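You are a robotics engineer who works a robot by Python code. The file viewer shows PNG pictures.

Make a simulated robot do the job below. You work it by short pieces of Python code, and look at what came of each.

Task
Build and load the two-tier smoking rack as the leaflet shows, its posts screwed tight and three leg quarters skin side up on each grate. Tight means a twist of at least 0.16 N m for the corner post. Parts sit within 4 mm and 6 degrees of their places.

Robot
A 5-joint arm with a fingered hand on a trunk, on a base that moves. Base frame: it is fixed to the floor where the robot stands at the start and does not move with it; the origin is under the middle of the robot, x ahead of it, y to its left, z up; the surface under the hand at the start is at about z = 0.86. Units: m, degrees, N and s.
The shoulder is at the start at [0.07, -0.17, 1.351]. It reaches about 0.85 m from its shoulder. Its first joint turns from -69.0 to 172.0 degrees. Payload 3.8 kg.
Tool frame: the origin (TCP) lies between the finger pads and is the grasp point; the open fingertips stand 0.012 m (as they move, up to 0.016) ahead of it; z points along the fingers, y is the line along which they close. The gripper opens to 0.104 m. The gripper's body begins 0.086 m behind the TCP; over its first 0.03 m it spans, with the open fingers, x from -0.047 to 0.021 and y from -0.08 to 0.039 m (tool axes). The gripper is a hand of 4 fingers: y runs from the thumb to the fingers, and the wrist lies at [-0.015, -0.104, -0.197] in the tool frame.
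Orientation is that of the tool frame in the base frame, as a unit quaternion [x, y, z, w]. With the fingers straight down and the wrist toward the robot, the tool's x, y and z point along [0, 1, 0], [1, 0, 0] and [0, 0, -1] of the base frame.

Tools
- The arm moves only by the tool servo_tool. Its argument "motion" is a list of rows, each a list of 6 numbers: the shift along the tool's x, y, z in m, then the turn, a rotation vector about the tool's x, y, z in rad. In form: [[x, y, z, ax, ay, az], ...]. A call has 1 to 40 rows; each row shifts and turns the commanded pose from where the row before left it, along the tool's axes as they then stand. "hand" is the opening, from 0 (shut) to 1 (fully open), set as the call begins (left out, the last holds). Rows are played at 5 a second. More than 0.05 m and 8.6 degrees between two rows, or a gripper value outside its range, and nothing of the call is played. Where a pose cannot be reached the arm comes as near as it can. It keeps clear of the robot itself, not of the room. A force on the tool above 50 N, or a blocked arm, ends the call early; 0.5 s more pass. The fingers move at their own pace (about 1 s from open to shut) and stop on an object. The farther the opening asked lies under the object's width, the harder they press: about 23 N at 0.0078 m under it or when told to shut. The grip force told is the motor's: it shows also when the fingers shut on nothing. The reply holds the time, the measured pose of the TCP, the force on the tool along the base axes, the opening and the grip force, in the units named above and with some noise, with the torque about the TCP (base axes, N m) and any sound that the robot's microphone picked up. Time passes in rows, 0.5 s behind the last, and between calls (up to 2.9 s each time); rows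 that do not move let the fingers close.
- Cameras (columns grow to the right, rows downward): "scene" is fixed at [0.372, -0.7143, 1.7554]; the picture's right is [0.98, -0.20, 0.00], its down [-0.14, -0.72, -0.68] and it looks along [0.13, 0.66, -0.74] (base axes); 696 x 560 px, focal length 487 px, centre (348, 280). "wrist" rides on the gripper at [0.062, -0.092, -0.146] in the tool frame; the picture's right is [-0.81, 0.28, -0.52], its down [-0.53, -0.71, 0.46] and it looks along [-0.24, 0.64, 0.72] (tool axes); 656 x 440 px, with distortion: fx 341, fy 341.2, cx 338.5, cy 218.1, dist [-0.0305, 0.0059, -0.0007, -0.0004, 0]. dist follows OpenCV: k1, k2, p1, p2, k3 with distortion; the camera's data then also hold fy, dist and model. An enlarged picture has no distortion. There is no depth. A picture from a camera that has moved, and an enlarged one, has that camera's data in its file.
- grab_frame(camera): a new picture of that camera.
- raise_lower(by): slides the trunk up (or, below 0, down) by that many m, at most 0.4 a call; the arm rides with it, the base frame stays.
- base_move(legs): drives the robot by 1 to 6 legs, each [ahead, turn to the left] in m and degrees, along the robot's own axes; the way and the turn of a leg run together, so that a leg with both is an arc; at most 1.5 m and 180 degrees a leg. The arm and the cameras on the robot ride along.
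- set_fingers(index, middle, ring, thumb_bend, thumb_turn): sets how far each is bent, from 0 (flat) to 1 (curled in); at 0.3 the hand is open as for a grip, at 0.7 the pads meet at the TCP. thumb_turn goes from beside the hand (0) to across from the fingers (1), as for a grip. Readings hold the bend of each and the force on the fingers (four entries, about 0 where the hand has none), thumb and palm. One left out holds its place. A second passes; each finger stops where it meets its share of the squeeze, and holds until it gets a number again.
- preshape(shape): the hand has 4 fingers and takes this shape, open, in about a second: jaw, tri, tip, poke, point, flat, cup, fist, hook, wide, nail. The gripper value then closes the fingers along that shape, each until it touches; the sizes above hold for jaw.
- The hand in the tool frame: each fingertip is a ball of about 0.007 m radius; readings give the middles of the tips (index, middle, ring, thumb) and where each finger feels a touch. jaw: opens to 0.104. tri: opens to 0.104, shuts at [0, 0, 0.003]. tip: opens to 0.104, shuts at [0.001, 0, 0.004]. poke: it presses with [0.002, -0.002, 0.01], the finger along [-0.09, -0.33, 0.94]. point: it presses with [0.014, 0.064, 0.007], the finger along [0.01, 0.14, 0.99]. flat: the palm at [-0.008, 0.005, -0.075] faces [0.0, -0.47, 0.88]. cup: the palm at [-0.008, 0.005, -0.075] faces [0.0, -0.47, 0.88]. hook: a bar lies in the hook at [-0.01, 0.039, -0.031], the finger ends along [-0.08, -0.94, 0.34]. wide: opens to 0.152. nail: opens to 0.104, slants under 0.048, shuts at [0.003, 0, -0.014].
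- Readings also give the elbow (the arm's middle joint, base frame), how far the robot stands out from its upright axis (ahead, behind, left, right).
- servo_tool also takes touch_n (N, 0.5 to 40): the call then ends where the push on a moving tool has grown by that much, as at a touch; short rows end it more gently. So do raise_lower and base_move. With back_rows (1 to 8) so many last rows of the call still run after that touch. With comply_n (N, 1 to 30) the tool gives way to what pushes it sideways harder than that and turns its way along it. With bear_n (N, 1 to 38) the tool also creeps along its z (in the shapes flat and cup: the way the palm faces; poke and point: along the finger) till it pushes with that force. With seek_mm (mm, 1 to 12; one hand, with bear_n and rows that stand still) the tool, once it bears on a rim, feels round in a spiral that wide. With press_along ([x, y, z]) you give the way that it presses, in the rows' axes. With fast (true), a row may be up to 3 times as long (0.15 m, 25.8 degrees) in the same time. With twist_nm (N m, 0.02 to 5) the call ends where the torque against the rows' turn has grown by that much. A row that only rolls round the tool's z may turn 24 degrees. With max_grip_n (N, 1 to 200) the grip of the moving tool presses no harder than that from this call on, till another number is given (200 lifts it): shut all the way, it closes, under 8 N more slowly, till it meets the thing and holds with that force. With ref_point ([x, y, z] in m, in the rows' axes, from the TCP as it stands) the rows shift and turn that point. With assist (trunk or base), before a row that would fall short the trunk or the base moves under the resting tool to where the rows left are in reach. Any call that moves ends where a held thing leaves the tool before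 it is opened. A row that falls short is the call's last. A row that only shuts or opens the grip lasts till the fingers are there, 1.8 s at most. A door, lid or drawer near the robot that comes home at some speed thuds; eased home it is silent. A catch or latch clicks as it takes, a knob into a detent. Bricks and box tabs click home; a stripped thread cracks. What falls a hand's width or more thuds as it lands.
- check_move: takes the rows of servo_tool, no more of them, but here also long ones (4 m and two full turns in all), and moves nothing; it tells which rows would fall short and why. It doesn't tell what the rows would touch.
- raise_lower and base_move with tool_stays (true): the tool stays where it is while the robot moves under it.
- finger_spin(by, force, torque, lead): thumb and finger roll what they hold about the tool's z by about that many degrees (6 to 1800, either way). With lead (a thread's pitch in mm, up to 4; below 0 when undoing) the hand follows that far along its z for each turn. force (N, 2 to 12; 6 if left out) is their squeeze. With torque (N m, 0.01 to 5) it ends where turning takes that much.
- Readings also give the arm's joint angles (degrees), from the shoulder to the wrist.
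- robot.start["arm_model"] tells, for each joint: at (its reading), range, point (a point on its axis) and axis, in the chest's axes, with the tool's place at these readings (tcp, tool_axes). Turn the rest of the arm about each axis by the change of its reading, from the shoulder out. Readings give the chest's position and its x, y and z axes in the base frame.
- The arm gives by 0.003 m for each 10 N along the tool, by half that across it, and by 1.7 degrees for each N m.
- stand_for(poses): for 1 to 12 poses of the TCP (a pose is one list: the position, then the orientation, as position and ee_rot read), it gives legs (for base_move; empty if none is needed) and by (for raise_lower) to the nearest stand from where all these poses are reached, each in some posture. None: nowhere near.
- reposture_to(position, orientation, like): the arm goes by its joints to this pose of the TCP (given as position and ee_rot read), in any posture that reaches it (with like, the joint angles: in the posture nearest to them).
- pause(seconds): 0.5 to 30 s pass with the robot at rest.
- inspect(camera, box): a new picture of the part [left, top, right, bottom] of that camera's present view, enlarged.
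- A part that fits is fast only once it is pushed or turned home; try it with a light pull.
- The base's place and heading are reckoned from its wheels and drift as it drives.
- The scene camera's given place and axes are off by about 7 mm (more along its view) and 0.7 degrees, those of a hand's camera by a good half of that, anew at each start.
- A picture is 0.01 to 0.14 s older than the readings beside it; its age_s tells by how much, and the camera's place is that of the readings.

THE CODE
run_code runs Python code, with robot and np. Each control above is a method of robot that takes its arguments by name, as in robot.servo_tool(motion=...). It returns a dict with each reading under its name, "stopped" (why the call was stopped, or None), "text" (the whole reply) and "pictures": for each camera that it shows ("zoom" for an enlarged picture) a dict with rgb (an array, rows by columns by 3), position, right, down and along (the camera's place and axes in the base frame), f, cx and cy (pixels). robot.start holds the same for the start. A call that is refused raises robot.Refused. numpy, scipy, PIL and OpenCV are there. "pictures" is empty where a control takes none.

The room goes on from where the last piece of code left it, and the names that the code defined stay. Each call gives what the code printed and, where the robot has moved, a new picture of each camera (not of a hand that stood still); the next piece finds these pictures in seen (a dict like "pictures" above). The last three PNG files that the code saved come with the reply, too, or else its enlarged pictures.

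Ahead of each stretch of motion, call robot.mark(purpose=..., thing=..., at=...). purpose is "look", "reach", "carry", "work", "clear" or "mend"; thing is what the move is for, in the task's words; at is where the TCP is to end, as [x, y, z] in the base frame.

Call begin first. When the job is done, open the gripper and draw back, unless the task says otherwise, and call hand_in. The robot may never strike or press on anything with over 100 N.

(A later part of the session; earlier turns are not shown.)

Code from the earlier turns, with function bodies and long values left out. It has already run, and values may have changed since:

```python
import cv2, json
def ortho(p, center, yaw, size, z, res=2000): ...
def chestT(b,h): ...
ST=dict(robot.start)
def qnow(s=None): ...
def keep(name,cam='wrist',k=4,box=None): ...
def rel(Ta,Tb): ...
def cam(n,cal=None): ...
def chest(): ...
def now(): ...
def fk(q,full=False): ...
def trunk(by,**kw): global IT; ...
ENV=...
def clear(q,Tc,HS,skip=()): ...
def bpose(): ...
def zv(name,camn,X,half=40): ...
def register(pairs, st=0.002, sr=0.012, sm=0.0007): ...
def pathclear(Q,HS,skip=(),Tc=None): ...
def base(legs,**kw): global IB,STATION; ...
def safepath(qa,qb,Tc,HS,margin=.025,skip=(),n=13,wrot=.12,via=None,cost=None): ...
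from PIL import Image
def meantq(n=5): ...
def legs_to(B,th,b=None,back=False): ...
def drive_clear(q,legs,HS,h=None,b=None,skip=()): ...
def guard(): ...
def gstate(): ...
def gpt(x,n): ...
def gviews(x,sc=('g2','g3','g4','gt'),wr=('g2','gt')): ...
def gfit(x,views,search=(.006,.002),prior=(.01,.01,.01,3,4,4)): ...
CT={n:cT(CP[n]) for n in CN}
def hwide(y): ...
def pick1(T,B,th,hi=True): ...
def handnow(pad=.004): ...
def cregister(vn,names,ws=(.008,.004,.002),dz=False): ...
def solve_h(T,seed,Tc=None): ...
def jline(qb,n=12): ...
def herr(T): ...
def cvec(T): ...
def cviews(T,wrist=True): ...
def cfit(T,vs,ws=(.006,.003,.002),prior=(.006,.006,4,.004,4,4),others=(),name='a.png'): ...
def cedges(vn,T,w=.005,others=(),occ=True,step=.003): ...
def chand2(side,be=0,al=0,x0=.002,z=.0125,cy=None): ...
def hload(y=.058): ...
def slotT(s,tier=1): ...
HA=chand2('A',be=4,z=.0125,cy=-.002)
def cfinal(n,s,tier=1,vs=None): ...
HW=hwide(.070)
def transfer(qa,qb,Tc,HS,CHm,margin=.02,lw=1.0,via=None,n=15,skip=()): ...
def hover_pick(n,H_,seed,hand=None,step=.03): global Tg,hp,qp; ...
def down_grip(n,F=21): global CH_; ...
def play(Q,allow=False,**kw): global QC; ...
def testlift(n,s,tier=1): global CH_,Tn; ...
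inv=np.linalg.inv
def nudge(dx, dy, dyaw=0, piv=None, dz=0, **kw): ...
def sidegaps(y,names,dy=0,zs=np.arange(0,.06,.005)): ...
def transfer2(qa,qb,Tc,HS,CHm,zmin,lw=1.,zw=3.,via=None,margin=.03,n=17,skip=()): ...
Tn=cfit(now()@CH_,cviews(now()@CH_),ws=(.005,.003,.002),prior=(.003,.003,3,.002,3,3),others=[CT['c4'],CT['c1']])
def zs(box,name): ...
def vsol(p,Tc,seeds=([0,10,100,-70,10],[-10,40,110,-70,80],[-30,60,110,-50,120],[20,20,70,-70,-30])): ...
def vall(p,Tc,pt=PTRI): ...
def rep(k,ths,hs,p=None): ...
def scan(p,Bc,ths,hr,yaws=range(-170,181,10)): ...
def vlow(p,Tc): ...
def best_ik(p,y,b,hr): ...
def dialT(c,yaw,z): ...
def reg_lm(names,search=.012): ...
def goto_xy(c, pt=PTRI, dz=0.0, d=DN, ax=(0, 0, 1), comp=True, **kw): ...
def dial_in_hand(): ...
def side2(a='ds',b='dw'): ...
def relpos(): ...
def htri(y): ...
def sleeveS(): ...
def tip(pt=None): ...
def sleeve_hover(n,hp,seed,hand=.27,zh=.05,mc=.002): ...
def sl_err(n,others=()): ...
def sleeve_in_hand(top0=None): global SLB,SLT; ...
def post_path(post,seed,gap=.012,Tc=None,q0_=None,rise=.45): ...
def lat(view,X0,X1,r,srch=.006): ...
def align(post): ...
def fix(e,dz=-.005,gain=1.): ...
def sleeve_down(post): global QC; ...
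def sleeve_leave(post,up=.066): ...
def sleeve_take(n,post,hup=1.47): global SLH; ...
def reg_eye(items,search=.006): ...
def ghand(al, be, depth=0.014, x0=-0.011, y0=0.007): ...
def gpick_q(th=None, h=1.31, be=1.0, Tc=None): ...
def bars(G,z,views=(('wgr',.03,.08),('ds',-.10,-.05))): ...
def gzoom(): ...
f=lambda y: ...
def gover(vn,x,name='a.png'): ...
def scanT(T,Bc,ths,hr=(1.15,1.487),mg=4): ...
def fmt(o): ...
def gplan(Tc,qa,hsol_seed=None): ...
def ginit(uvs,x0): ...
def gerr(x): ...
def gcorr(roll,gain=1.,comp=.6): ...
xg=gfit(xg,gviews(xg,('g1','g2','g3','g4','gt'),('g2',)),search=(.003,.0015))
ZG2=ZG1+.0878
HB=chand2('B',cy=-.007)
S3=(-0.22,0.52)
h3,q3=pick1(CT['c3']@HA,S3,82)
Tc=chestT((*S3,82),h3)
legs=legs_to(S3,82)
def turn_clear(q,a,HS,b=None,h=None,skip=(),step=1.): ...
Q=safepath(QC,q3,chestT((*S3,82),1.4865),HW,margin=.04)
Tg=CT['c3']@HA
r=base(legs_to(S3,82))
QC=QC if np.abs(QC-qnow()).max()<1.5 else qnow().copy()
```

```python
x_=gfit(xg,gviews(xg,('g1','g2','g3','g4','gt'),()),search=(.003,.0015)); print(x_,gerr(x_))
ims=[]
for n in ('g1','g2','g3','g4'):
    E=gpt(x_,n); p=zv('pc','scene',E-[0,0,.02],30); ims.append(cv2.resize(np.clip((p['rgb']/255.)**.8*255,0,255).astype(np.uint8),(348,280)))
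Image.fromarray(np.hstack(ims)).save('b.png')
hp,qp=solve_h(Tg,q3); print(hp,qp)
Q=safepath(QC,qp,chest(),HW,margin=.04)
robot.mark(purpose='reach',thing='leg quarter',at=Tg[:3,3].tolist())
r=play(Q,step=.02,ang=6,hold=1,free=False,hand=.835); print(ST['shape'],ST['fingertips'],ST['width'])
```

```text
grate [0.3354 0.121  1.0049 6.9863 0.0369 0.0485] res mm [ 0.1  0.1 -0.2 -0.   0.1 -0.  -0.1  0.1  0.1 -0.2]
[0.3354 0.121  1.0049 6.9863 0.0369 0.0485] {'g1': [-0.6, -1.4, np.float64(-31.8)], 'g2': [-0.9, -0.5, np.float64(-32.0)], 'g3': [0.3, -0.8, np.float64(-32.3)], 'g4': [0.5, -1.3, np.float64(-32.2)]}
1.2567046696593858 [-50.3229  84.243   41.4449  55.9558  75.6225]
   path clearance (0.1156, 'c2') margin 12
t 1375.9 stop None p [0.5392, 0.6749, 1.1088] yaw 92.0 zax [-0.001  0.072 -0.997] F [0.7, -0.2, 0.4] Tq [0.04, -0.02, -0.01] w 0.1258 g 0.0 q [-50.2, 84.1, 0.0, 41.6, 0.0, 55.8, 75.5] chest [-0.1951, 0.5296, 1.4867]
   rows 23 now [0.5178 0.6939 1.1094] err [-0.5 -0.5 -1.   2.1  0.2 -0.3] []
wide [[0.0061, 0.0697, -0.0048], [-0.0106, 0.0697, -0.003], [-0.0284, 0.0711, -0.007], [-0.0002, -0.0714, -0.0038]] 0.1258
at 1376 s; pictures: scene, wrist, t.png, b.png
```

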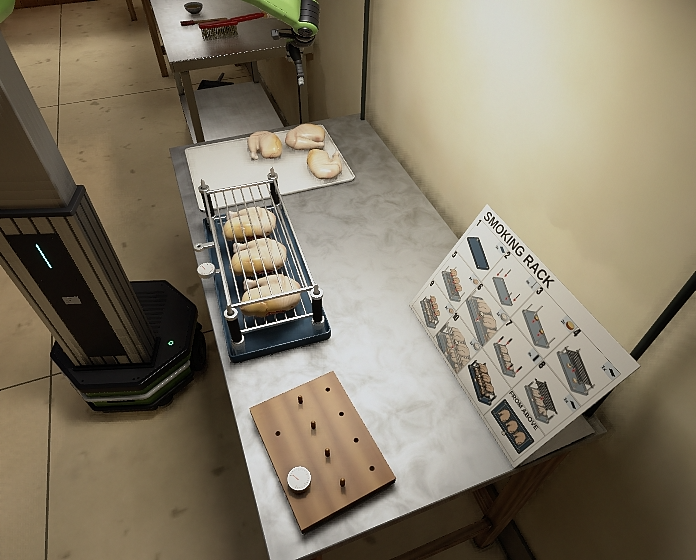

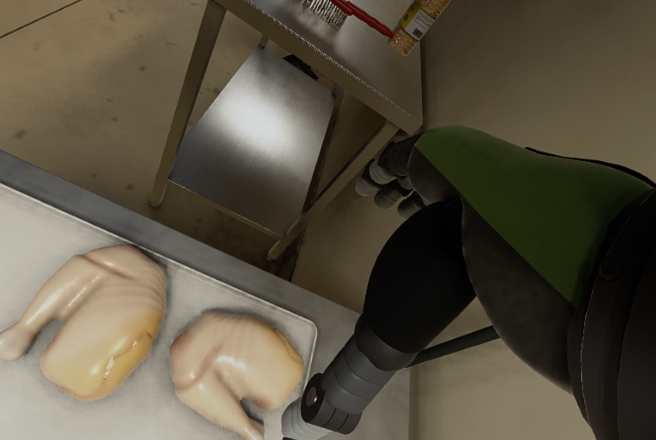

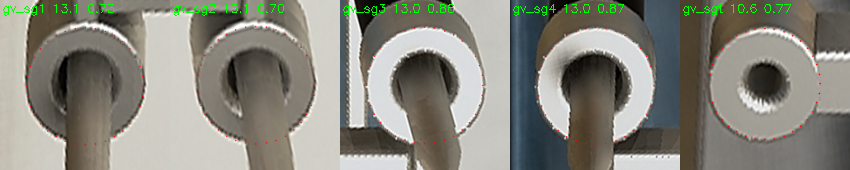

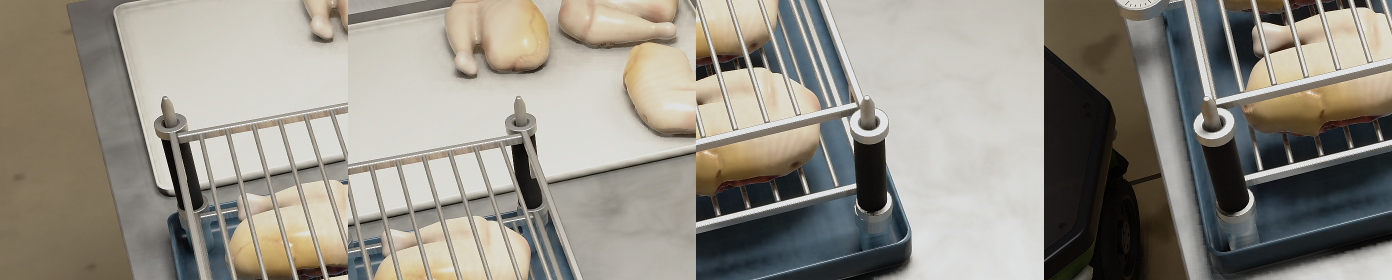

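```python
G2=(0.3354,0.121,6.99)
keep('wc','wrist',2); cregister('wc',['c2','c3'],ws=(.014,.008,.004,.002)); print(herr(Tg))
```

```text
reg [-10.05  -1.12  -0.11  -0.05] n 299 med 0.51
   reg [-0.23  0.4  -0.04  0.01] n 315 med 0.52
   reg [ 0.03 -0.15  0.01 -0.01] n 319 med 0.54
   reg [-0.18  0.57 -0.05 -0.03] n 320 med 0.5
   base [-0.2204  0.5229 82.3865]
(array([-10.4,  -2.1, 228.9]), array([-0.2,  0.1, -0. ]))
at 1376 s; pictures: a.png
```

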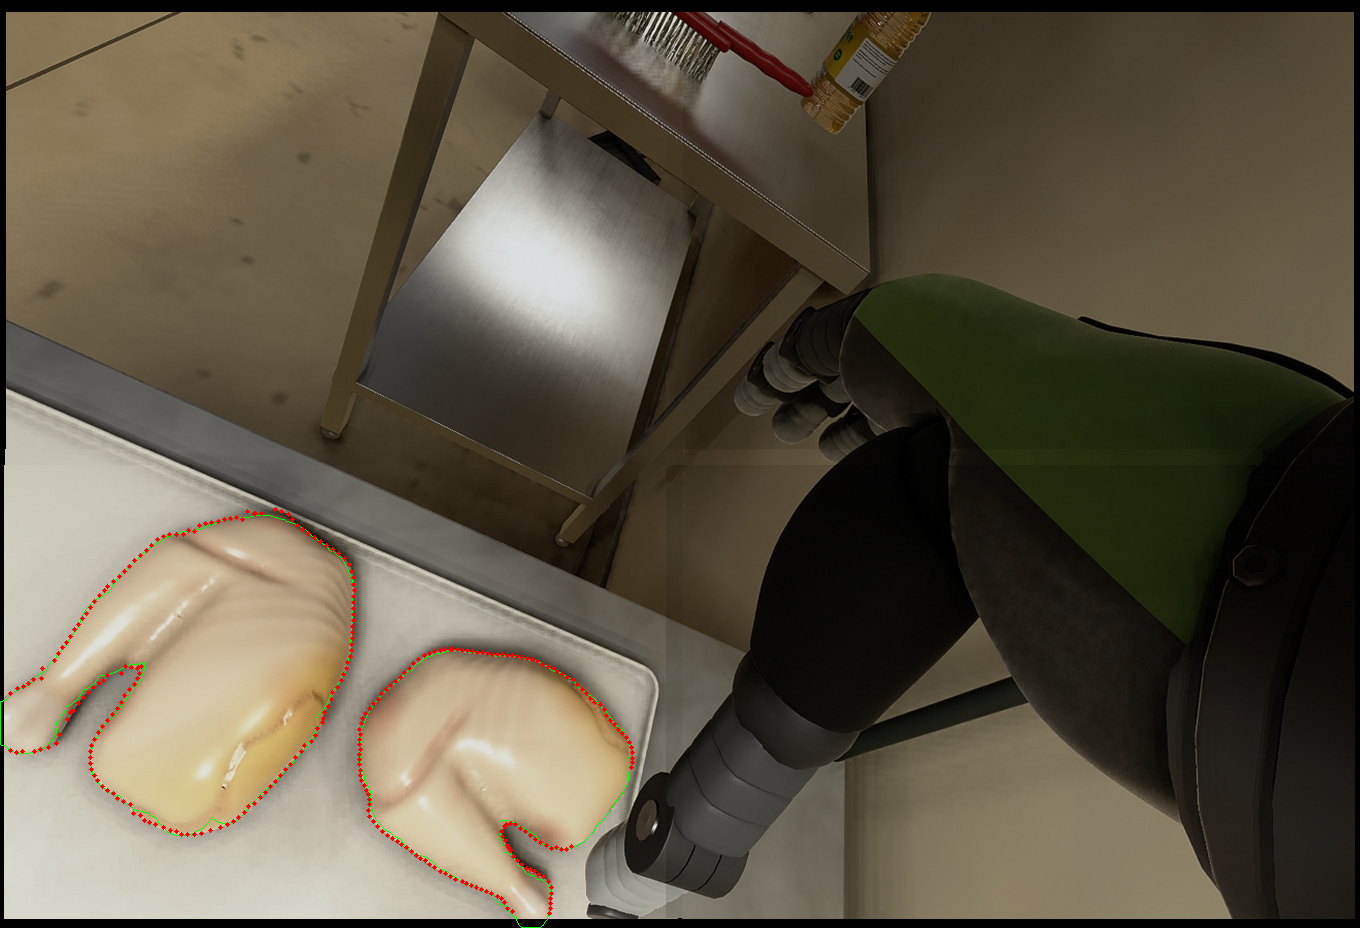

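```python
e=hover_pick('c3',HA,QC)
r=trunk(-(now()[2,3]-Tg[2,3]-.075))
keep('wc','wrist',2); cregister('wc',['c2','c3'],ws=(.006,.004,.002)); print(herr(Tg))
o=ortho(cam('wc'),(.53,.70,.868),.26,.26,.0004) if False else None
```

```text
h 1.237 [-50.  86.  38.  59.  77.] (0.1974, 'c6') (0.0126, 'c6')
t 1376.7 stop None p [0.5492, 0.6773, 1.1269] yaw 92.0 zax [-0.001  0.072 -0.997] F [-0.8, 0.5, 0.5] Tq [0.04, -0.02, 0.06] w 0.1258 g 0.1 q [-50.0, 85.7, 0.0, 38.5, 0.0, 58.8, 77.1] chest [-0.1951, 0.5296, 1.4867]
   rows 3 now [0.5188 0.6939 1.1292] err [ 0.5 -0.5 -0.4  1.7  1.7 -4.2] []
   err in hand axes [-0.5  0.5  0. ] (array([  0.4,   0.6, 248.7]), array([-0.2,  0.1, -0.1]))
t 1379.3 stop None p [0.5481, 0.6767, 0.9558] yaw 92.0 zax [-0.001  0.072 -0.997] F [-0.9, -0.6, -0.6] Tq [0.0, 0.02, 0.03] w 0.1258 g 0.0 q [-50.0, 85.6, 0.0, 38.5, 0.0, 58.8, 77.0] chest [-0.1955, 0.529, 1.3126]
   trunk []
   reg [ 1.43 -2.06  0.25 -0.07] n 199 med 0.44
   reg [ 0.25 -0.92  0.07  0.  ] n 202 med 0.45
   reg [-0.07  0.2  -0.03  0.08] n 206 med 0.44
   base [-0.2189  0.5199 82.6889]
(array([ 0.9,  0.8, 74.1]), array([ 0.1,  0.1, -0.1]))
at 1379 s; pictures: scene, wrist, a.png
```

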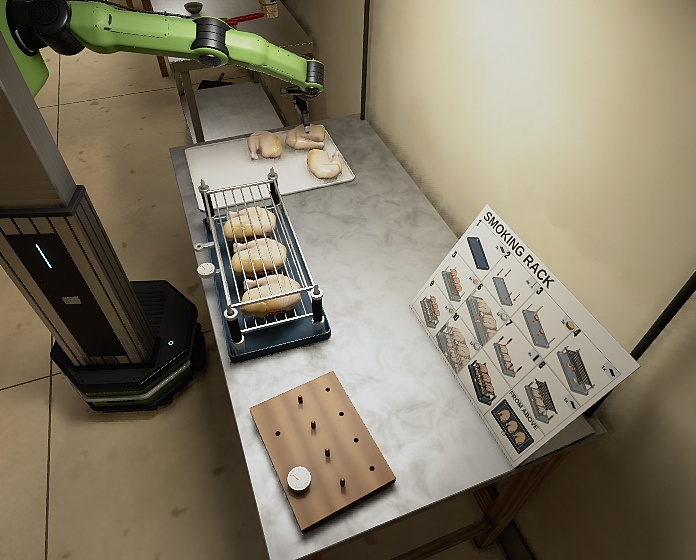

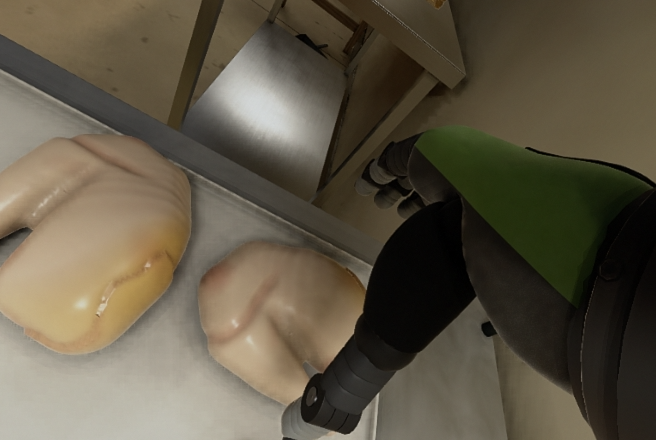

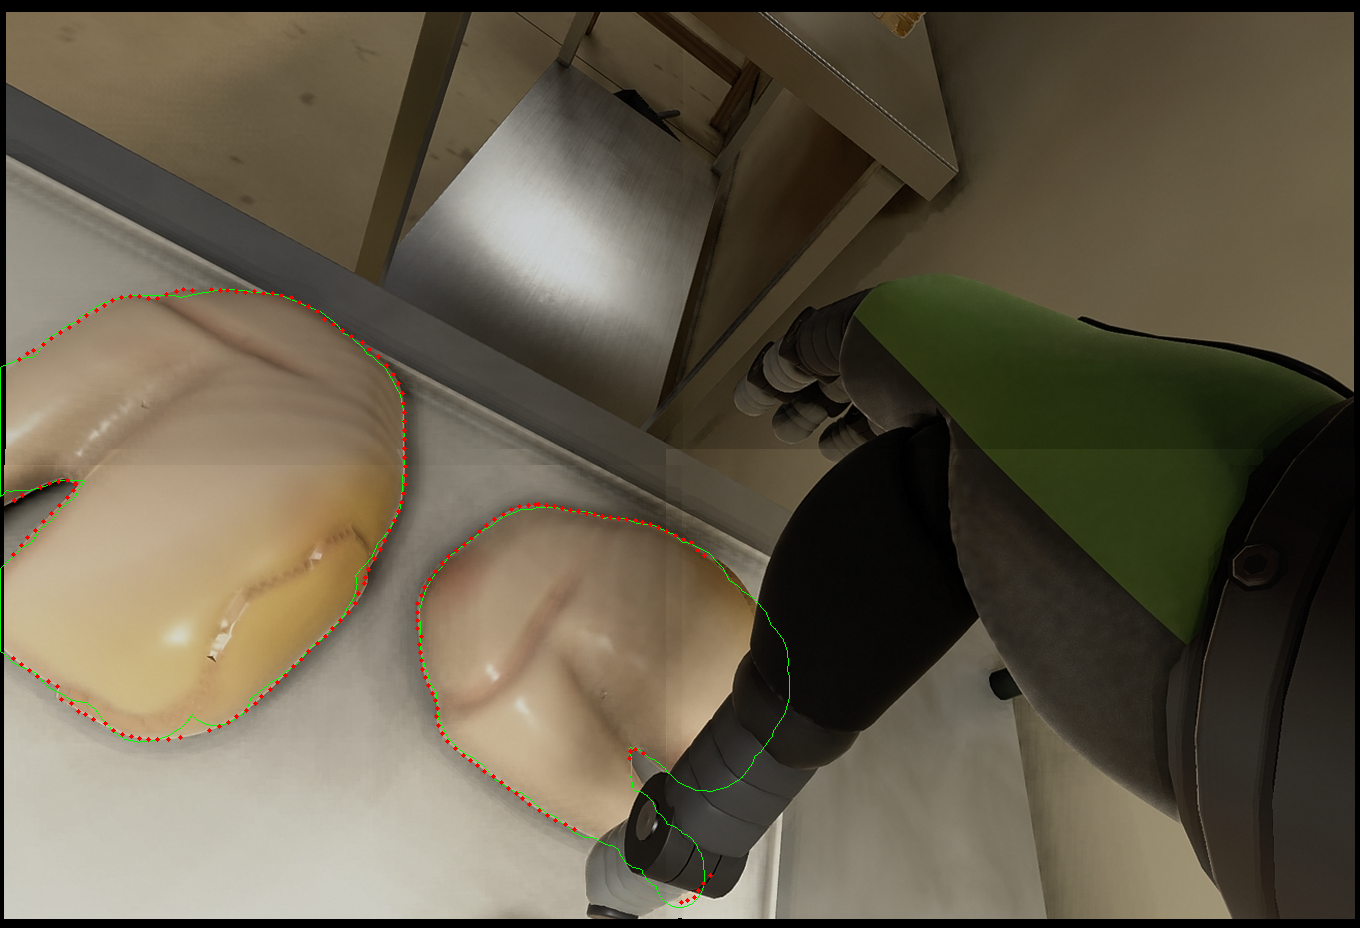

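```python
guard(); down_grip('c3'); m_=testlift('c3','R',2); print(m_)
```

```text
t 1380.4 stop None p [0.5503, 0.6763, 0.9154] yaw 92.0 zax [-0.001  0.072 -0.997] F [-0.2, 0.3, 0.1] Tq [-0.01, -0.03, 0.05] w 0.1258 g 0.0 q [-50.0, 85.7, 0.0, 38.5, 0.0, 58.9, 77.1] chest [-0.1956, 0.5297, 1.2738]
   trunk []
t 1383.2 stop None p [0.5485, 0.677, 0.8791] yaw 92.0 zax [-0.001  0.072 -0.997] F [1.1, -0.5, -0.4] Tq [0.02, 0.03, -0.01] w 0.1258 g 0.1 q [-50.0, 85.7, 0.0, 38.6, 0.0, 58.7, 77.0] chest [-0.195, 0.5297, 1.2377]
   trunk []
   (array([ 0.8,  1.9, -0.5]), array([ 0.1,  0.1, -0.1])) None
t 1384.7 stop None p [0.5491, 0.6781, 0.88] yaw 92.0 zax [-0.001  0.066 -0.998] F [0.1, 0.1, 2.5] Tq [-0.05, 0.06, 0.06] w 0.0927 g 21.0 q [-50.1, 85.8, 0.0, 38.6, 0.0, 58.8, 77.1] chest [-0.1957, 0.5297, 1.2375]
    [14.0, 10.4, 3.7, 0.0, 26.1, 0.0] [[0.0061, 0.0558, 0.0032], [-0.0108, 0.053, 0.0038], [-0.0279, 0.056, 0.0002], [0.0007, -0.057, 0.0018]] ['mean force: [-0.08, 0.9, 1.23]', 'touch: [[0.0053, 0.0483, -0.0154], [-0.0117, 0.0511, 0.0015], [-0.0272, 0.052, -0.0002], [0.0, -0.0485, -0.008]]']
   ff [14.0, 10.4, 3.7, 0.0, 26.1, 0.0] bend [0.33, 0.34, 0.32, 0.35, 0.97] cont [[-0.8, -7.5, -18.6], [-0.9, -1.9, -2.3], [0.7, -4.0, -0.4], [-0.7, 8.5, -9.8]] F [-0.08, 0.9, 1.23] Tq [-0.05, 0.06, 0.06] ang [94.1  4.  -0.1]
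   tips [[14.7, -59.9, 17.0], [-2.3, -57.2, 16.2], [-19.3, -60.0, 20.0], [8.9, 52.7, 10.5]]
t 1385.9 stop None p [0.5499, 0.6768, 0.8886] yaw 91.9 zax [-0.005  0.07  -0.998] F [-0.4, 0.3, -4.2] Tq [-0.04, 0.03, 0.02] w 0.0938 g 20.5 q [-50.1, 85.7, 0.0, 38.3, 0.0, 59.2, 77.2] chest [-0.1933, 0.5297, 1.2459]
   trunk ['touch: [[0.0063, 0.048, -0.0137], [-0.0118, 0.0494, 0.0009], [-0.028, 0.0506, 0.0012], [0.0003, -0.0495, -0.008]]']
None
   ff [13.5, 10.5, 3.4, 0.0, 26.2, 0.0] bend [0.32, 0.34, 0.33, 0.34, 0.98] cont [[-0.2, -8.9, -16.7], [-1.0, -3.6, -2.9], [-0.1, -5.4, 1.0], [2.1, 8.7, -9.6]] F [-0.08, 0.9, 1.23] Tq [-0.04, 0.03, 0.02] ang [94.   4.   0.2]
1386.4 [-0.8  -0.3  -4.3  -0.01  0.04  0.02] [0. 0. 0. 0. 0. 0.] ['mean force: [0.44, -0.14, -4.19]', 'touch: [[0.0065, 0.0486, -0.0142], [-0.0107, 0.0508, 0.0012], [-0.0279, 0.0516, 0.0012], [0.0011, -0.0495, -0.0072]]']
   ff [13.5, 10.5, 3.5, 0.0, 26.2, 0.0] bend [0.32, 0.34, 0.33, 0.34, 0.98] cont [[0.0, -8.3, -17.2], [0.1, -2.2, -2.6], [0.0, -4.4, 1.0], [2.9, 8.7, -8.8]] F [0.44, -0.14, -4.19] Tq [-0.01, 0.04, 0.02] ang [94.   4.1  0.1]
   chicken [   0.5301    0.6879 -176.318     0.8723    2.4355   -0.2126] moved [ 1.9 -3.8 -0.2 -1.1  2.6 -0.1] n [89, 64] med 0.52
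[-0.8  -0.3  -4.3  -0.01  0.04  0.02]
at 1386 s; pictures: scene, wrist, a.png
```

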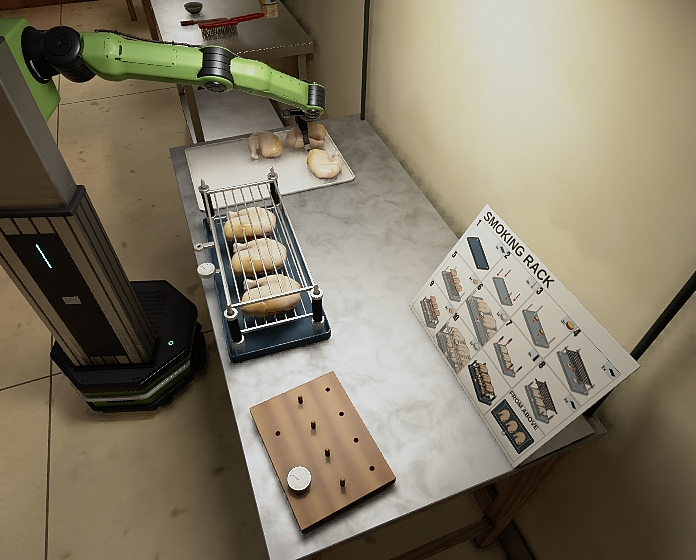

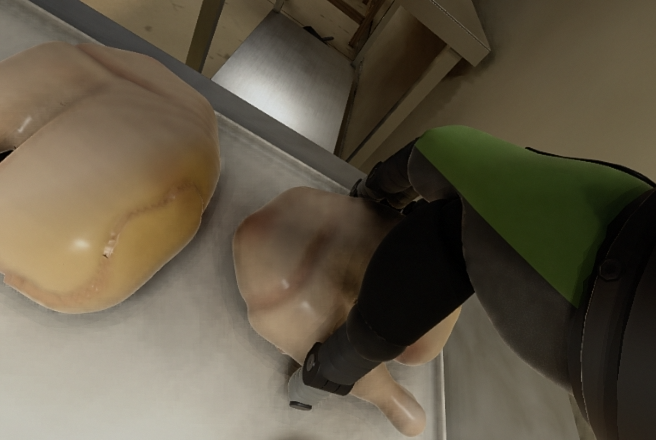

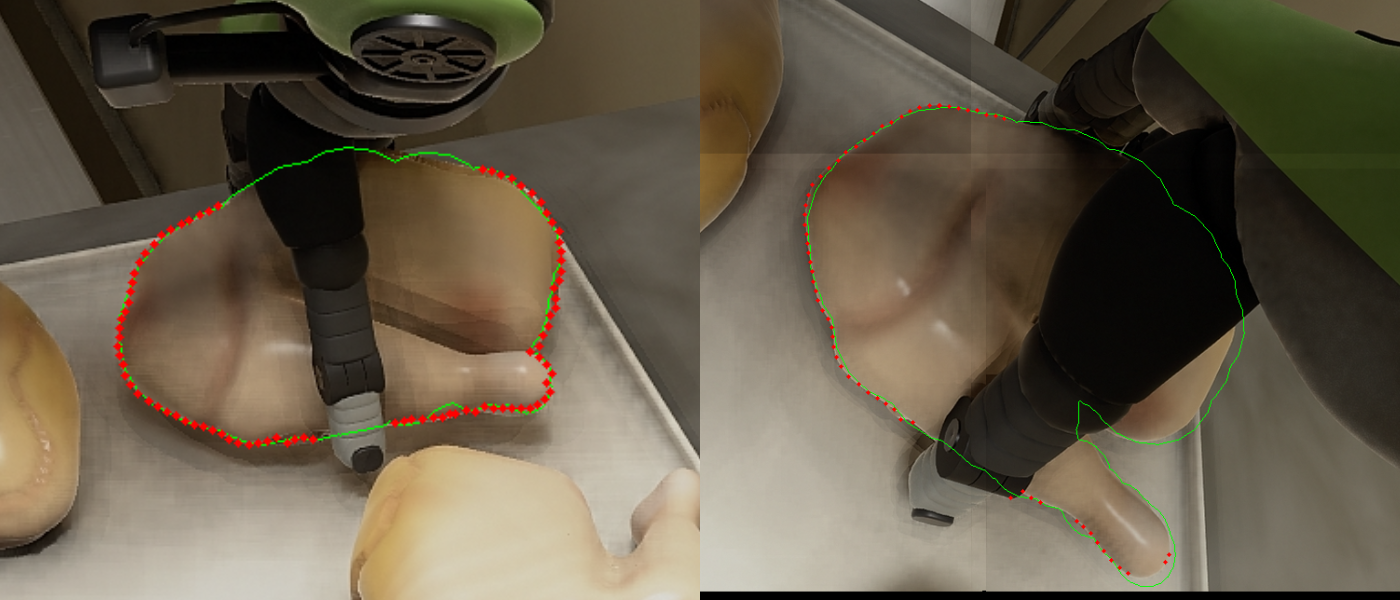

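```python
CH_=inv(now())@Tn; ENV.pop('c3',None); HL=hload()
Tp=slotT('R',2)@inv(CH_); B=bpose()
print(fmt(scanT(Tp,B[:2],np.arange(7,17,1))))
hb,qb=pick1(Tp,B,11.5); print(hb,qb)
Tc=chest().copy(); Tc[2,3]=1.485
Q=transfer2(QC,qb,Tc,HL,CH_,1.03,lw=.5,via=np.array([-45,70,110,-35,80.]))
print(turn_clear(qb,11.5-B[2],HL,h=1.485))
```

```text
7:h1.26[38, 47, 79, -104, 65]m11 7:h1.31[33, 45, 76, -98, 69]m17 8:h1.20[43, 49, 80, -110, 61]m5 8:h1.37[27, 44, 72, -91, 74]m24 9:h1.40[25, 44, 68, -86, 76]m29 10:h1.43[23, 43, 65, -83, 78]m32 11:h1.45[22, 43, 62, -79, 80]m36 12:h1.47[21, 43, 59, -76, 81]m39 13:h1.48[20, 43, 57, -73, 83]m42
1.4580115653157477 [ 21.2663  43.2208  60.8838 -77.6821  80.52  ]
   path clearance (0.127, 'c2') margin 16
     [-50.  86.  38.  59.  77.] [   0.53     0.687 -176.193    1.11     2.508   -0.086]
     [-49.  86.  57.  35.  87.] [  0.49    0.75  173.005   1.067   0.417  -0.372]
     [-50.  89.  73.  14.  97.] [  0.439   0.801 164.416   1.049  -0.483   0.601]
     [-50.  88.  91. -11. 104.] [  0.376   0.818 154.152   1.03   -0.033   0.16 ]
     [-44.  75. 110. -44. 102.] [  0.315   0.806 136.558   1.024   0.192  -3.913]
     [-28.  56. 118. -74.  94.] [  0.286   0.806 114.192   1.033  -0.664  -5.447]
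     [ -5.  43. 100. -85.  86.] [ 0.329  0.855 95.564  1.025 -0.203 -2.694]
     [ 21.  43.  61. -78.  81.] [ 0.458  0.891 78.026  1.032 -0.007  0.029]
    max tilt 5.7
(0.0262, 'rack2', -71)
at 1386 s; pictures: none, as the robot has not moved
```

```python
hb,qb=pick1(Tp,B,9.5); print(hb,qb)
Tc=chestT((B[0],B[1],64),1.485)
Q=transfer2(QC,qb,Tc,HL,CH_,1.03,lw=.5,via=np.array([-45,70,110,-35,80.]))
print(turn_clear(QC,64-B[2],HL,h=1.485), turn_clear(qb,9.5-64,HL,b=(B[0],B[1],64),h=1.485))
```

```text
1.4155669563450646 [ 23.9682  43.438   66.8675 -84.3644  77.1747]
   path clearance (0.1086, 'c2') margin 16
     [-50.  86.  38.  59.  77.] [  0.544   0.439 165.119   1.111   2.533  -0.084]
     [-49.  86.  56.  36.  86.] [  0.526   0.506 154.447   1.066   0.307  -0.368]
     [-50.  89.  74.  13.  97.] [  0.491   0.576 145.483   1.046  -0.475   0.627]
     [-50.  88.  94. -15. 104.] [  0.429   0.616 134.534   1.029   0.084   0.075]
     [-44.  75. 112. -46. 102.] [  0.369   0.62  116.66    1.026   0.118  -3.811]
     [-28.  54. 117. -74.  94.] [ 0.347  0.629 95.082  1.029 -0.769 -4.819]
     [ -4.  42. 101. -86.  84.] [ 0.402  0.672 78.049  1.029 -0.085 -2.154]
     [ 24.  43.  67. -84.  77.] [ 0.537  0.681 61.338  1.075 -0.012  0.004]
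    max tilt 5.2
(0.1467, 'pFL', -19) (0.0687, 'rack2', -54)
at 1386 s; pictures: none, as the robot has not moved
```

```python
guard(); robot.mark(purpose='carry',thing='leg quarter',at=Tp[:3,3].tolist())
r=trunk(1.485-chest()[2,3]); assert not r['stopped']; gstate()
r=base([[0,(64-bpose()[2])/1.019]]); assert not r['stopped']
Q[0]=QC; r=play(Q,step=.02,ang=5,hold=1,free=False); gstate()
r=base([[0,(9.5-bpose()[2])/1.019]]); gstate()
```

```text
t 1389.7 stop None p [0.5498, 0.6773, 1.127] yaw 92.1 zax [-0.005  0.07  -0.998] F [0.2, -0.1, -4.1] Tq [-0.04, 0.07, -0.02] w 0.1016 g 21.5 q [-50.1, 85.7, 0.0, 38.6, 0.0, 58.9, 76.9] chest [-0.1936, 0.5304, 1.4869]
   trunk ['touch: [[0.0049, 0.0476, -0.0125], [-0.0109, 0.0501, 0.0021], [-0.0284, 0.051, 0.0006], [0.0015, -0.0478, -0.0165]]']
   ff [17.0, 10.2, 3.3, 0.0, 27.2, 0.0] bend [0.31, 0.34, 0.33, 0.33, 0.97] cont [[-0.7, -10.6, -15.2], [0.0, -2.9, -1.8], [-0.8, -3.8, 0.2], [1.6, 9.5, -18.7]] F [0.44, -0.14, -4.19] Tq [-0.04, 0.07, -0.02] ang [94.2  4.  -0. ]
t 1391.3 stop None p [0.5576, 0.4396, 1.1279] yaw 74.0 zax [ 0.018  0.068 -0.998] F [0.1, 0.3, -4.5] Tq [0.02, 0.08, 0.01] w 0.1016 g 20.7 q [-50.1, 85.7, 0.0, 38.6, 0.0, 59.0, 77.0] chest [-0.1934, 0.5306, 1.4866]
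   base [-0.2172  0.5212 64.1614] ['touch: [[0.0046, 0.047, -0.0127], [-0.0109, 0.0503, 0.0017], [-0.028, 0.0501, 0.0012], [-0.0006, -0.0467, -0.0162]]']
t 1399.3 stop None p [0.5752, 0.6745, 1.0923] yaw -29.8 zax [ 0.083  0.004 -0.997] F [-0.3, -1.2, -3.9] Tq [0.02, 0.02, -0.02] w 0.0968 g 20.8 q [23.5, 43.3, 0.0, 67.4, 0.0, -84.2, 77.5] chest [-0.1937, 0.5296, 1.4868]
   rows 34 now [0.5463 0.6889 1.0919] err [ 0.2  2.4 -1.2  0.5 -5.5  4.2] ['touch: [[0.0053, 0.0476, -0.013], [-0.0113, 0.0509, 0.0022], [-0.0276, 0.051, 0.0022], [-0.0002, -0.0487, -0.0058]]']
   ff [12.7, 11.3, 4.1, 0.0, 24.6, 0.0] bend [0.31, 0.34, 0.33, 0.34, 0.98] cont [[-0.3, -10.6, -15.7], [0.0, -3.2, -1.7], [1.1, -4.5, 1.0], [0.5, 6.8, -8.6]] F [0.44, -0.14, -4.19] Tq [0.02, 0.02, -0.02] ang [-28.1   3.9   2.8]
t 1402.4 stop None p [0.3856, 0.0036, 1.0919] yaw -83.2 zax [ 0.056 -0.059 -0.997] F [-0.6, 0.5, -4.3] Tq [0.0, -0.05, -0.01] w 0.0946 g 21.1 q [23.7, 43.3, 0.0, 67.2, 0.0, -84.5, 77.7] chest [-0.194, 0.5283, 1.4869]
   base [-0.2177  0.5189 10.3752] ['touch: [[0.0041, 0.0477, -0.0128], [-0.0108, 0.0508, 0.0023], [-0.0274, 0.0519, 0.0016], [-0.0004, -0.0491, -0.0063]]']
   ff [8.6, 11.4, 4.6, 0.0, 22.8, 0.0] bend [0.33, 0.34, 0.32, 0.34, 0.98] cont [[-2.4, -8.1, -15.4], [0.5, -3.3, -1.6], [1.3, -3.6, 0.4], [0.7, 6.0, -9.1]] F [0.44, -0.14, -4.19] Tq [0.0, -0.05, -0.01] ang [-82.3   3.8   2.7]
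at 1402 s; pictures: scene, wrist
```

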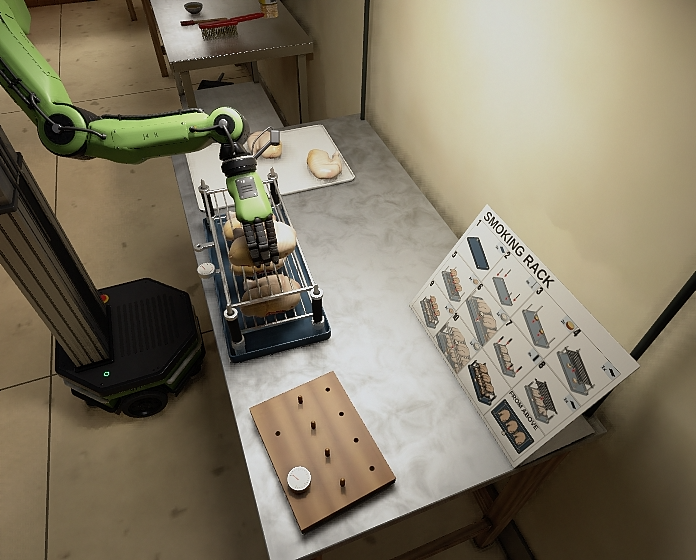

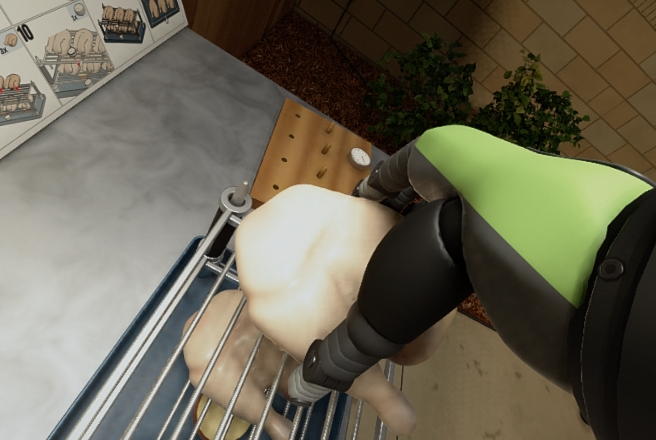

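```python
prs=reg_eye([('g3',G2,1.0048)],search=.008)
try: prs+=reg_lm(['d2'])
except Exception as e: print('d2',e)
```

```text
   g3 [6.9 6.5 0. ]
   d2 [11.9  4.9  0. ]
at 1402 s; pictures: t.png
```

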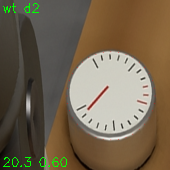

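```python
register(prs,st=.005)
prs=reg_eye([('g3',G2,1.0048)],search=.004); register(prs,st=.002,sr=.004)
Tn=now()@CH_; Tn=cfit(Tn,cviews(Tn),ws=(.006,.004,.002),prior=(.003,.003,3,.003,4,4),others=[CT[k] for k in CT if k not in('c3',)and False])
print(cvec(Tn)-cvec(slotT('R',2)))
```

```text
registered [ 0.88  2.91 -0.78] res [array([-0.3,  0.3]), array([ 0.2, -0.2])] base [-0.2168  0.5218  9.591 ]
   g3 [-0.2  0.3  0. ]
   registered [ 0.23 -0.21 -0.  ] res [array([-0.,  0.])] base [-0.2166  0.5216  9.5901]
   chicken [ 0.3546 -0.0012  6.2268  1.0745 -3.5076 -0.1526] moved [ 1.6 -4.6 -0.5  0.2 -3.3 -0.3] n [60, 55] med 0.44
[ 0.0039  0.0001 -0.6008  0.0694 -3.5076 -0.1526]
at 1402 s; pictures: t.png, a.png
```

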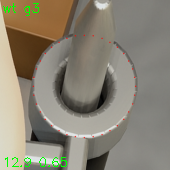

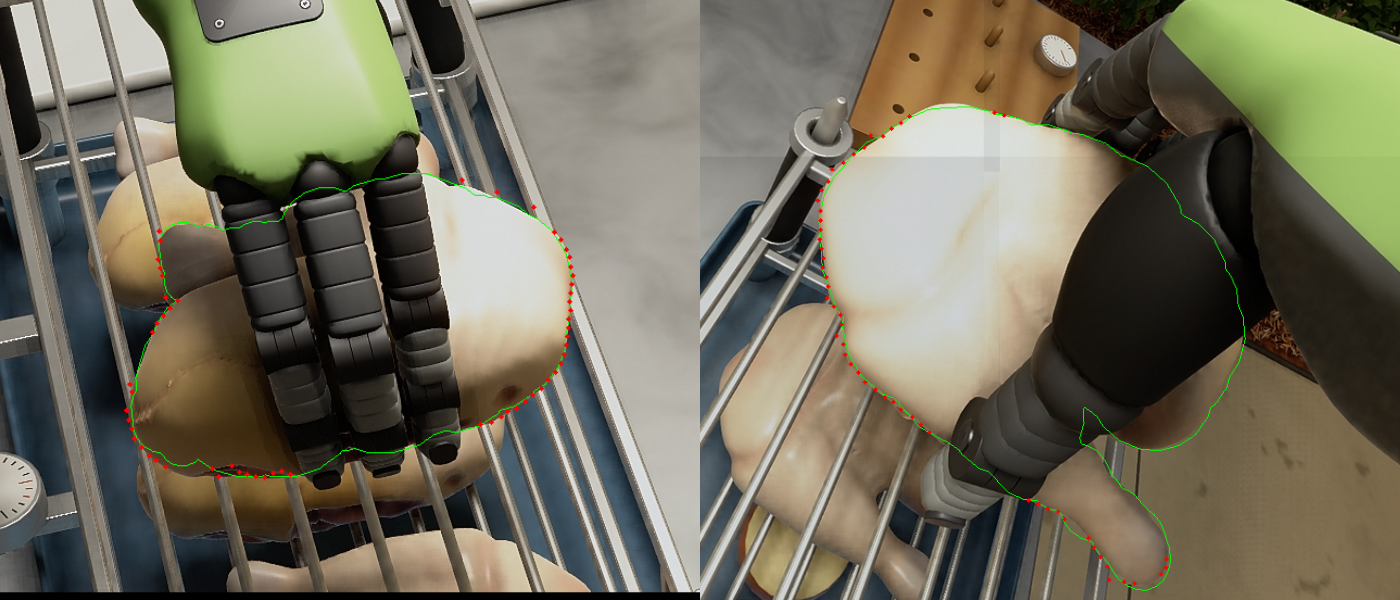

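```python
guard(); CH_=inv(now())@Tn; Ts=slotT('R',2).copy(); Ts[:2,3]+=[.0007,-.0007]; Tp=Ts@inv(CH_)
hp,qp=solve_h(Tp,QC); print(hp,qp,qp-QC,rel(chestT(bpose(),hp)@fk(qp),Tp).round(4)); HL=hload()
Q=jline(qp,8); print(pathclear(Q,HL)); assert np.abs(qp-QC).max()<12
robot.mark(purpose='carry',thing='leg quarter',at=Tp[:3,3].tolist())
play(Q,step=.015,ang=3,hold=1,free=False)
r=trunk(-((now()@CH_)[2,3]-ZG2-.025))
Tn=now()@CH_; Tn=cfit(Tn,cviews(Tn),ws=(.004,.003,.002),prior=(.003,.003,3,.002,3,3)); print(cvec(Tn)-cvec(slotT('R',2)), cvec(now()@CH_)-cvec(slotT('R',2)))
```

```text
1.3859367721849416 [ 26.6039  44.4068  68.8732 -90.5126  72.6922] [ 2.6357  0.9688  2.0057 -6.1482 -4.4825] [-0.0001 -0.0004  0.0007  0.0009 -0.0004 -0.    ]
(0.0678, 'rack2')
t 1403.4 stop None p [0.3837, 0.0058, 1.1225] yaw -82.4 zax [-0.002 -0.062 -0.998] F [0.3, -0.1, -4.6] Tq [0.02, 0.0, 0.02] w 0.0947 g 20.6 q [26.5, 44.3, 0.0, 69.2, 0.0, -90.8, 73.1] chest [-0.1942, 0.5284, 1.4869]
   rows 4 now [ 0.361  -0.0019  1.123 ] err [-0.3  2.2  0.1 -1.4 -3.2 -3.9] ['touch: [[0.0055, 0.0479, -0.0133], [-0.0112, 0.0513, 0.0019], [-0.0283, 0.0522, 0.0026], [-0.0011, -0.049, -0.0059]]']
t 1404.8 stop None p [0.3849, 0.0052, 1.0473] yaw -82.5 zax [-0.004 -0.06  -0.998] F [0.3, -0.1, -4.5] Tq [0.05, 0.0, -0.01] w 0.0947 g 20.8 q [26.6, 44.2, 0.0, 69.1, 0.0, -90.8, 73.1] chest [-0.1941, 0.5284, 1.4107]
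   trunk ['touch: [[0.0048, 0.0479, -0.0127], [-0.01, 0.0512, 0.0018], [-0.0286, 0.0523, 0.0023], [-0.0001, -0.049, -0.0052]]']
   chicken [ 0.3519  0.0007  6.8975  1.0278 -0.9922  0.5473] moved [-0.1 -0.3  0.3 -1.5 -0.8  0.4] n [72, 63] med 0.43
[ 0.0012  0.002   0.0699  0.0227 -0.9922  0.5473] [ 0.0013  0.0023 -0.235   0.0243 -0.2116  0.197 ]
at 1405 s; pictures: scene, wrist, a.png
```

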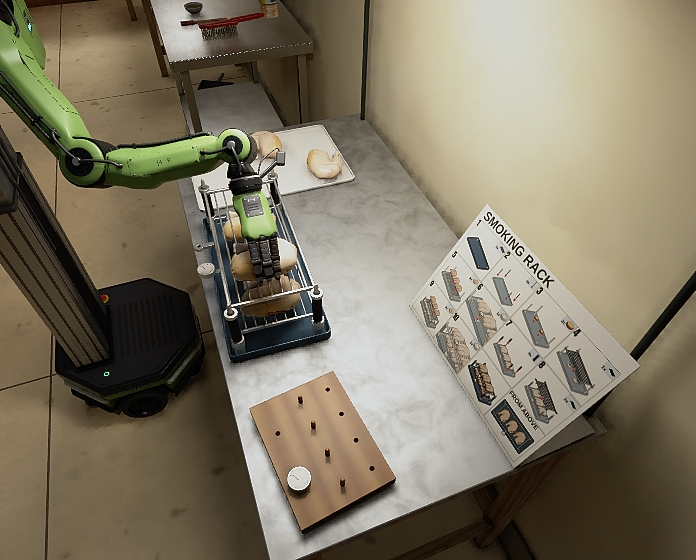

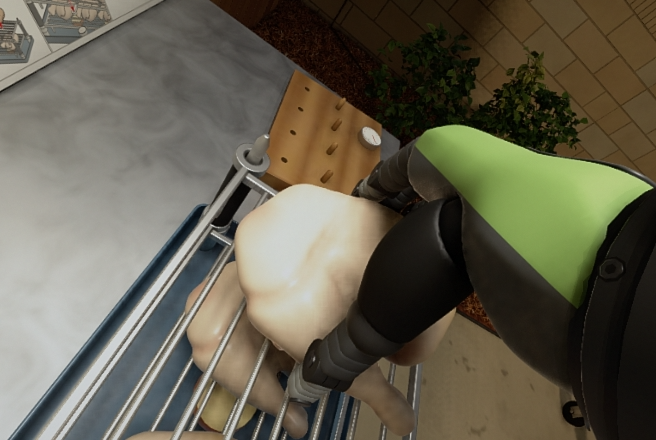

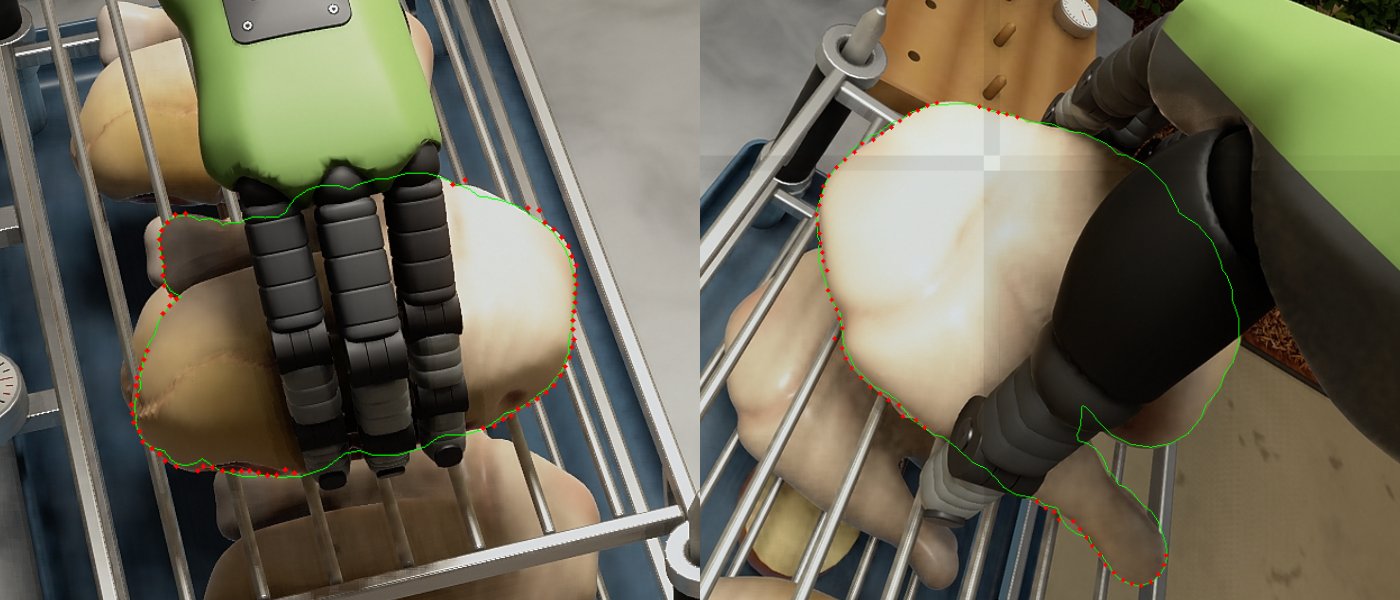

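```python
prs=reg_eye([('g3',G2,1.0048)],search=.003)
CH_=inv(now())@Tn
r=nudge(0,-.0027); print(cvec(now()@CH_)-cvec(slotT('R',2)))
```

```text
g3 [-0.6  2.3  0. ]
t 1405.7 stop None p [0.3839, 0.0036, 1.0464] yaw -82.5 zax [-0.006 -0.065 -0.998] F [-1.1, 0.4, -3.9] Tq [0.0, -0.05, 0.02] w 0.0947 g 20.5 q [26.5, 44.3, 0.0, 68.8, 0.0, -90.6, 73.1] chest [-0.1939, 0.5282, 1.4107]
   rows 3 now [ 0.3603 -0.0032  1.0451] err [ 0.3  3.5 -1.6 -3.6 -1.2 -5.8] ['touch: [[0.0051, 0.0482, -0.0128], [-0.0107, 0.0515, 0.0021], [-0.0277, 0.0514, 0.001], [0.0002, -0.0488, -0.0065]]']
[-0.0001 -0.0001 -0.037   0.0214 -0.8193  0.4824]
at 1406 s; pictures: scene, wrist, t.png
```

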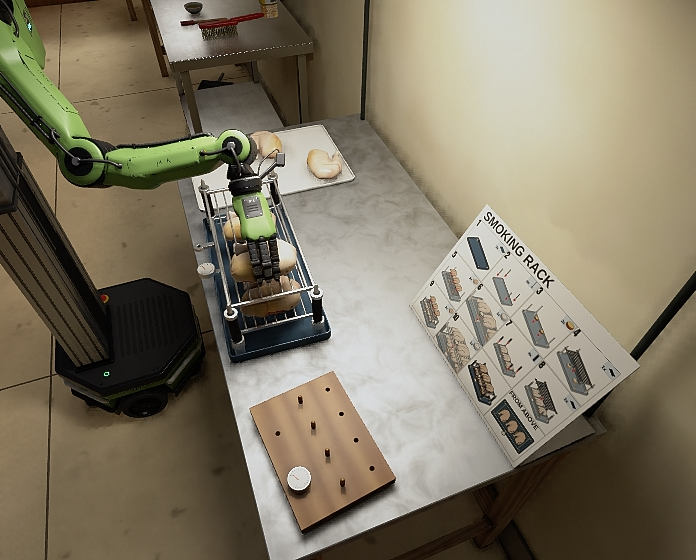

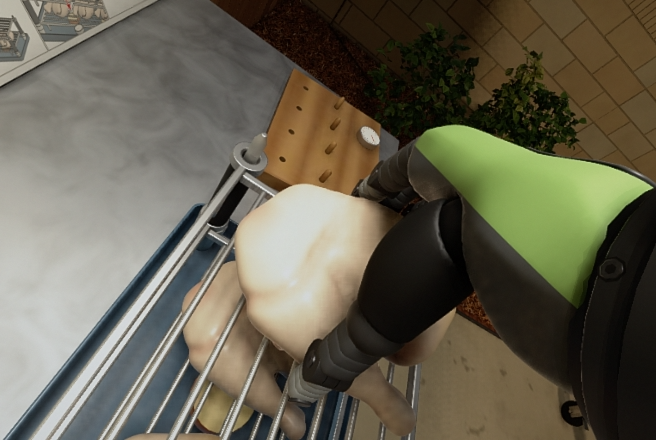

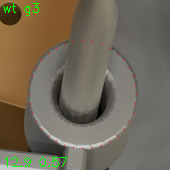

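```python
prs=reg_eye([('g3',G2,1.0048)],search=.004); register(prs,st=.002,sr=.002)
Tn=now()@CH_; vs=cviews(Tn)
for v in (['cs'],['cw'],vs):
    T_=cfit(Tn,v,ws=(.004,.003,.002),prior=(.003,.003,3,.001,2,2)); print(v,cvec(T_)-cvec(slotT('R',2)))
Tn=T_
```

```text
g3 [0.2 2.8 0. ]
   registered [ 0.37 -1.85 -0.06] res [array([-0. ,  0.2])] base [-0.2163  0.5198  9.552 ]
   chicken [ 0.3508 -0.0019  6.7796  1.0273 -0.805   0.0685] moved [ 0.3  1.8  0.   0.8  0.  -0.4] n [63] med 0.43
['cs'] [ 0.0001 -0.0007 -0.048   0.0222 -0.805   0.0685]
   chicken [ 0.3524 -0.0038  7.2279  1.0255 -0.9857 -0.4782] moved [ 2.  -0.1  0.5 -1.1 -0.2 -1. ] n [67] med 0.42
['cw'] [ 0.0017 -0.0026  0.4003  0.0204 -0.9857 -0.4782]
   chicken [ 0.3513 -0.0021  7.3506  1.0277 -0.7681  0.2188] moved [ 0.8  1.7  0.6  1.2  0.1 -0.3] n [67, 58] med 0.52
['cs', 'cw'] [ 0.0006 -0.0008  0.523   0.0226 -0.7681  0.2188]
at 1406 s; pictures: t.png, a.png
```

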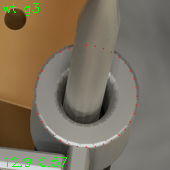

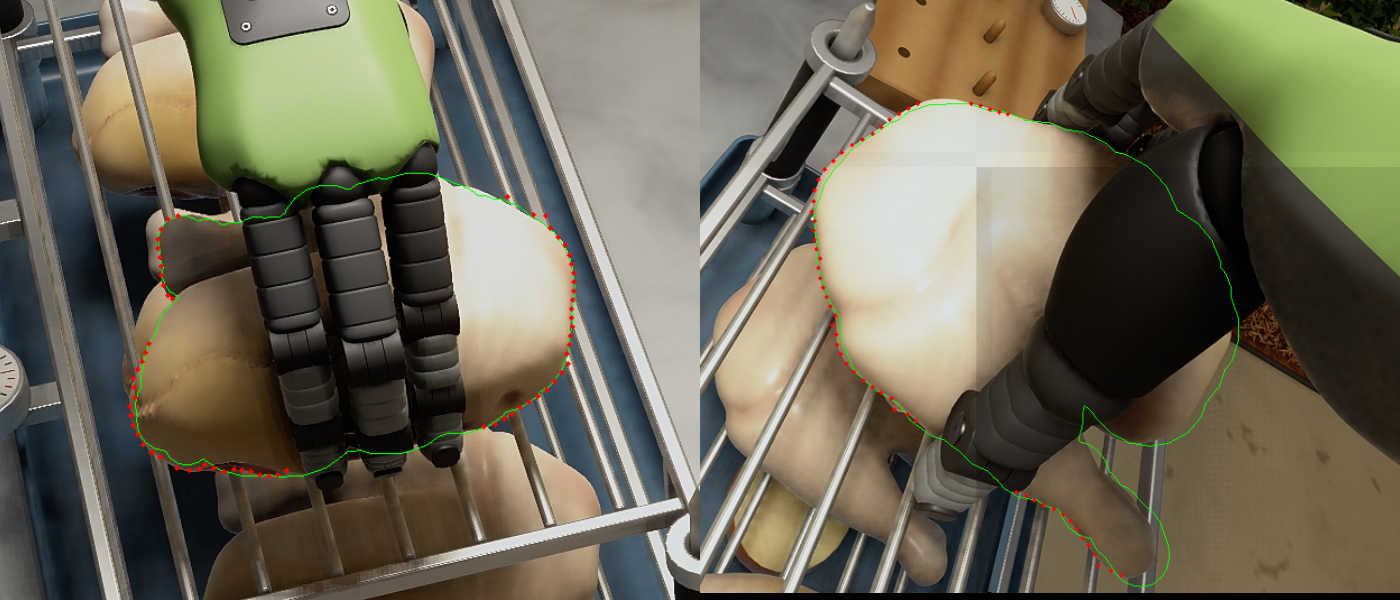

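```python
guard(); CH_=inv(now())@Tn
r=trunk(-.027,touch_n=3.5); QC=qnow().copy() if r['stopped'] else QC; m_=meantq(1); print(m_, cvec(now()@CH_)-cvec(slotT('R',2)))
```

```text
t 1408.2 stop the force on the tool changed by as much as was asked; the commanded pose is now the measured one p [0.3856, 0.0034, 1.0229] yaw -82.6 zax [-0.004 -0.06  -0.998] F [0.9, -0.3, -2.8] Tq [0.06, -0.06, 0.01] w 0.0953 g 21.1 q [27.1, 44.3, 0.0, 68.3, 0.0, -90.5, 72.7] chest [-0.1952, 0.5275, 1.3873]
   trunk ['touch: [[0.0061, 0.0486, -0.0133], [-0.0107, 0.0511, 0.0019], [-0.028, 0.0515, 0.0014], [-0.0016, -0.0493, -0.0058]]', 'stopped: the force on the tool changed by as much as was asked; the commanded pose is now the measured one']
1408.7 [-0.4   0.3  -3.1   0.09  0.    0.02] [0. 0. 0. 0. 0. 0.] ['mean force: [-0.24, 0.19, -2.82]', 'touch: [[0.0056, 0.0483, -0.0128], [-0.0105, 0.0519, 0.0018], [-0.0278, 0.052, 0.0022], [-0.001, -0.0487, -0.0062]]']
[-0.4   0.3  -3.1   0.09  0.    0.02] [ 0.0019 -0.0017  0.5631  0.0011 -0.856   0.3217]
at 1409 s; pictures: scene, wrist
```

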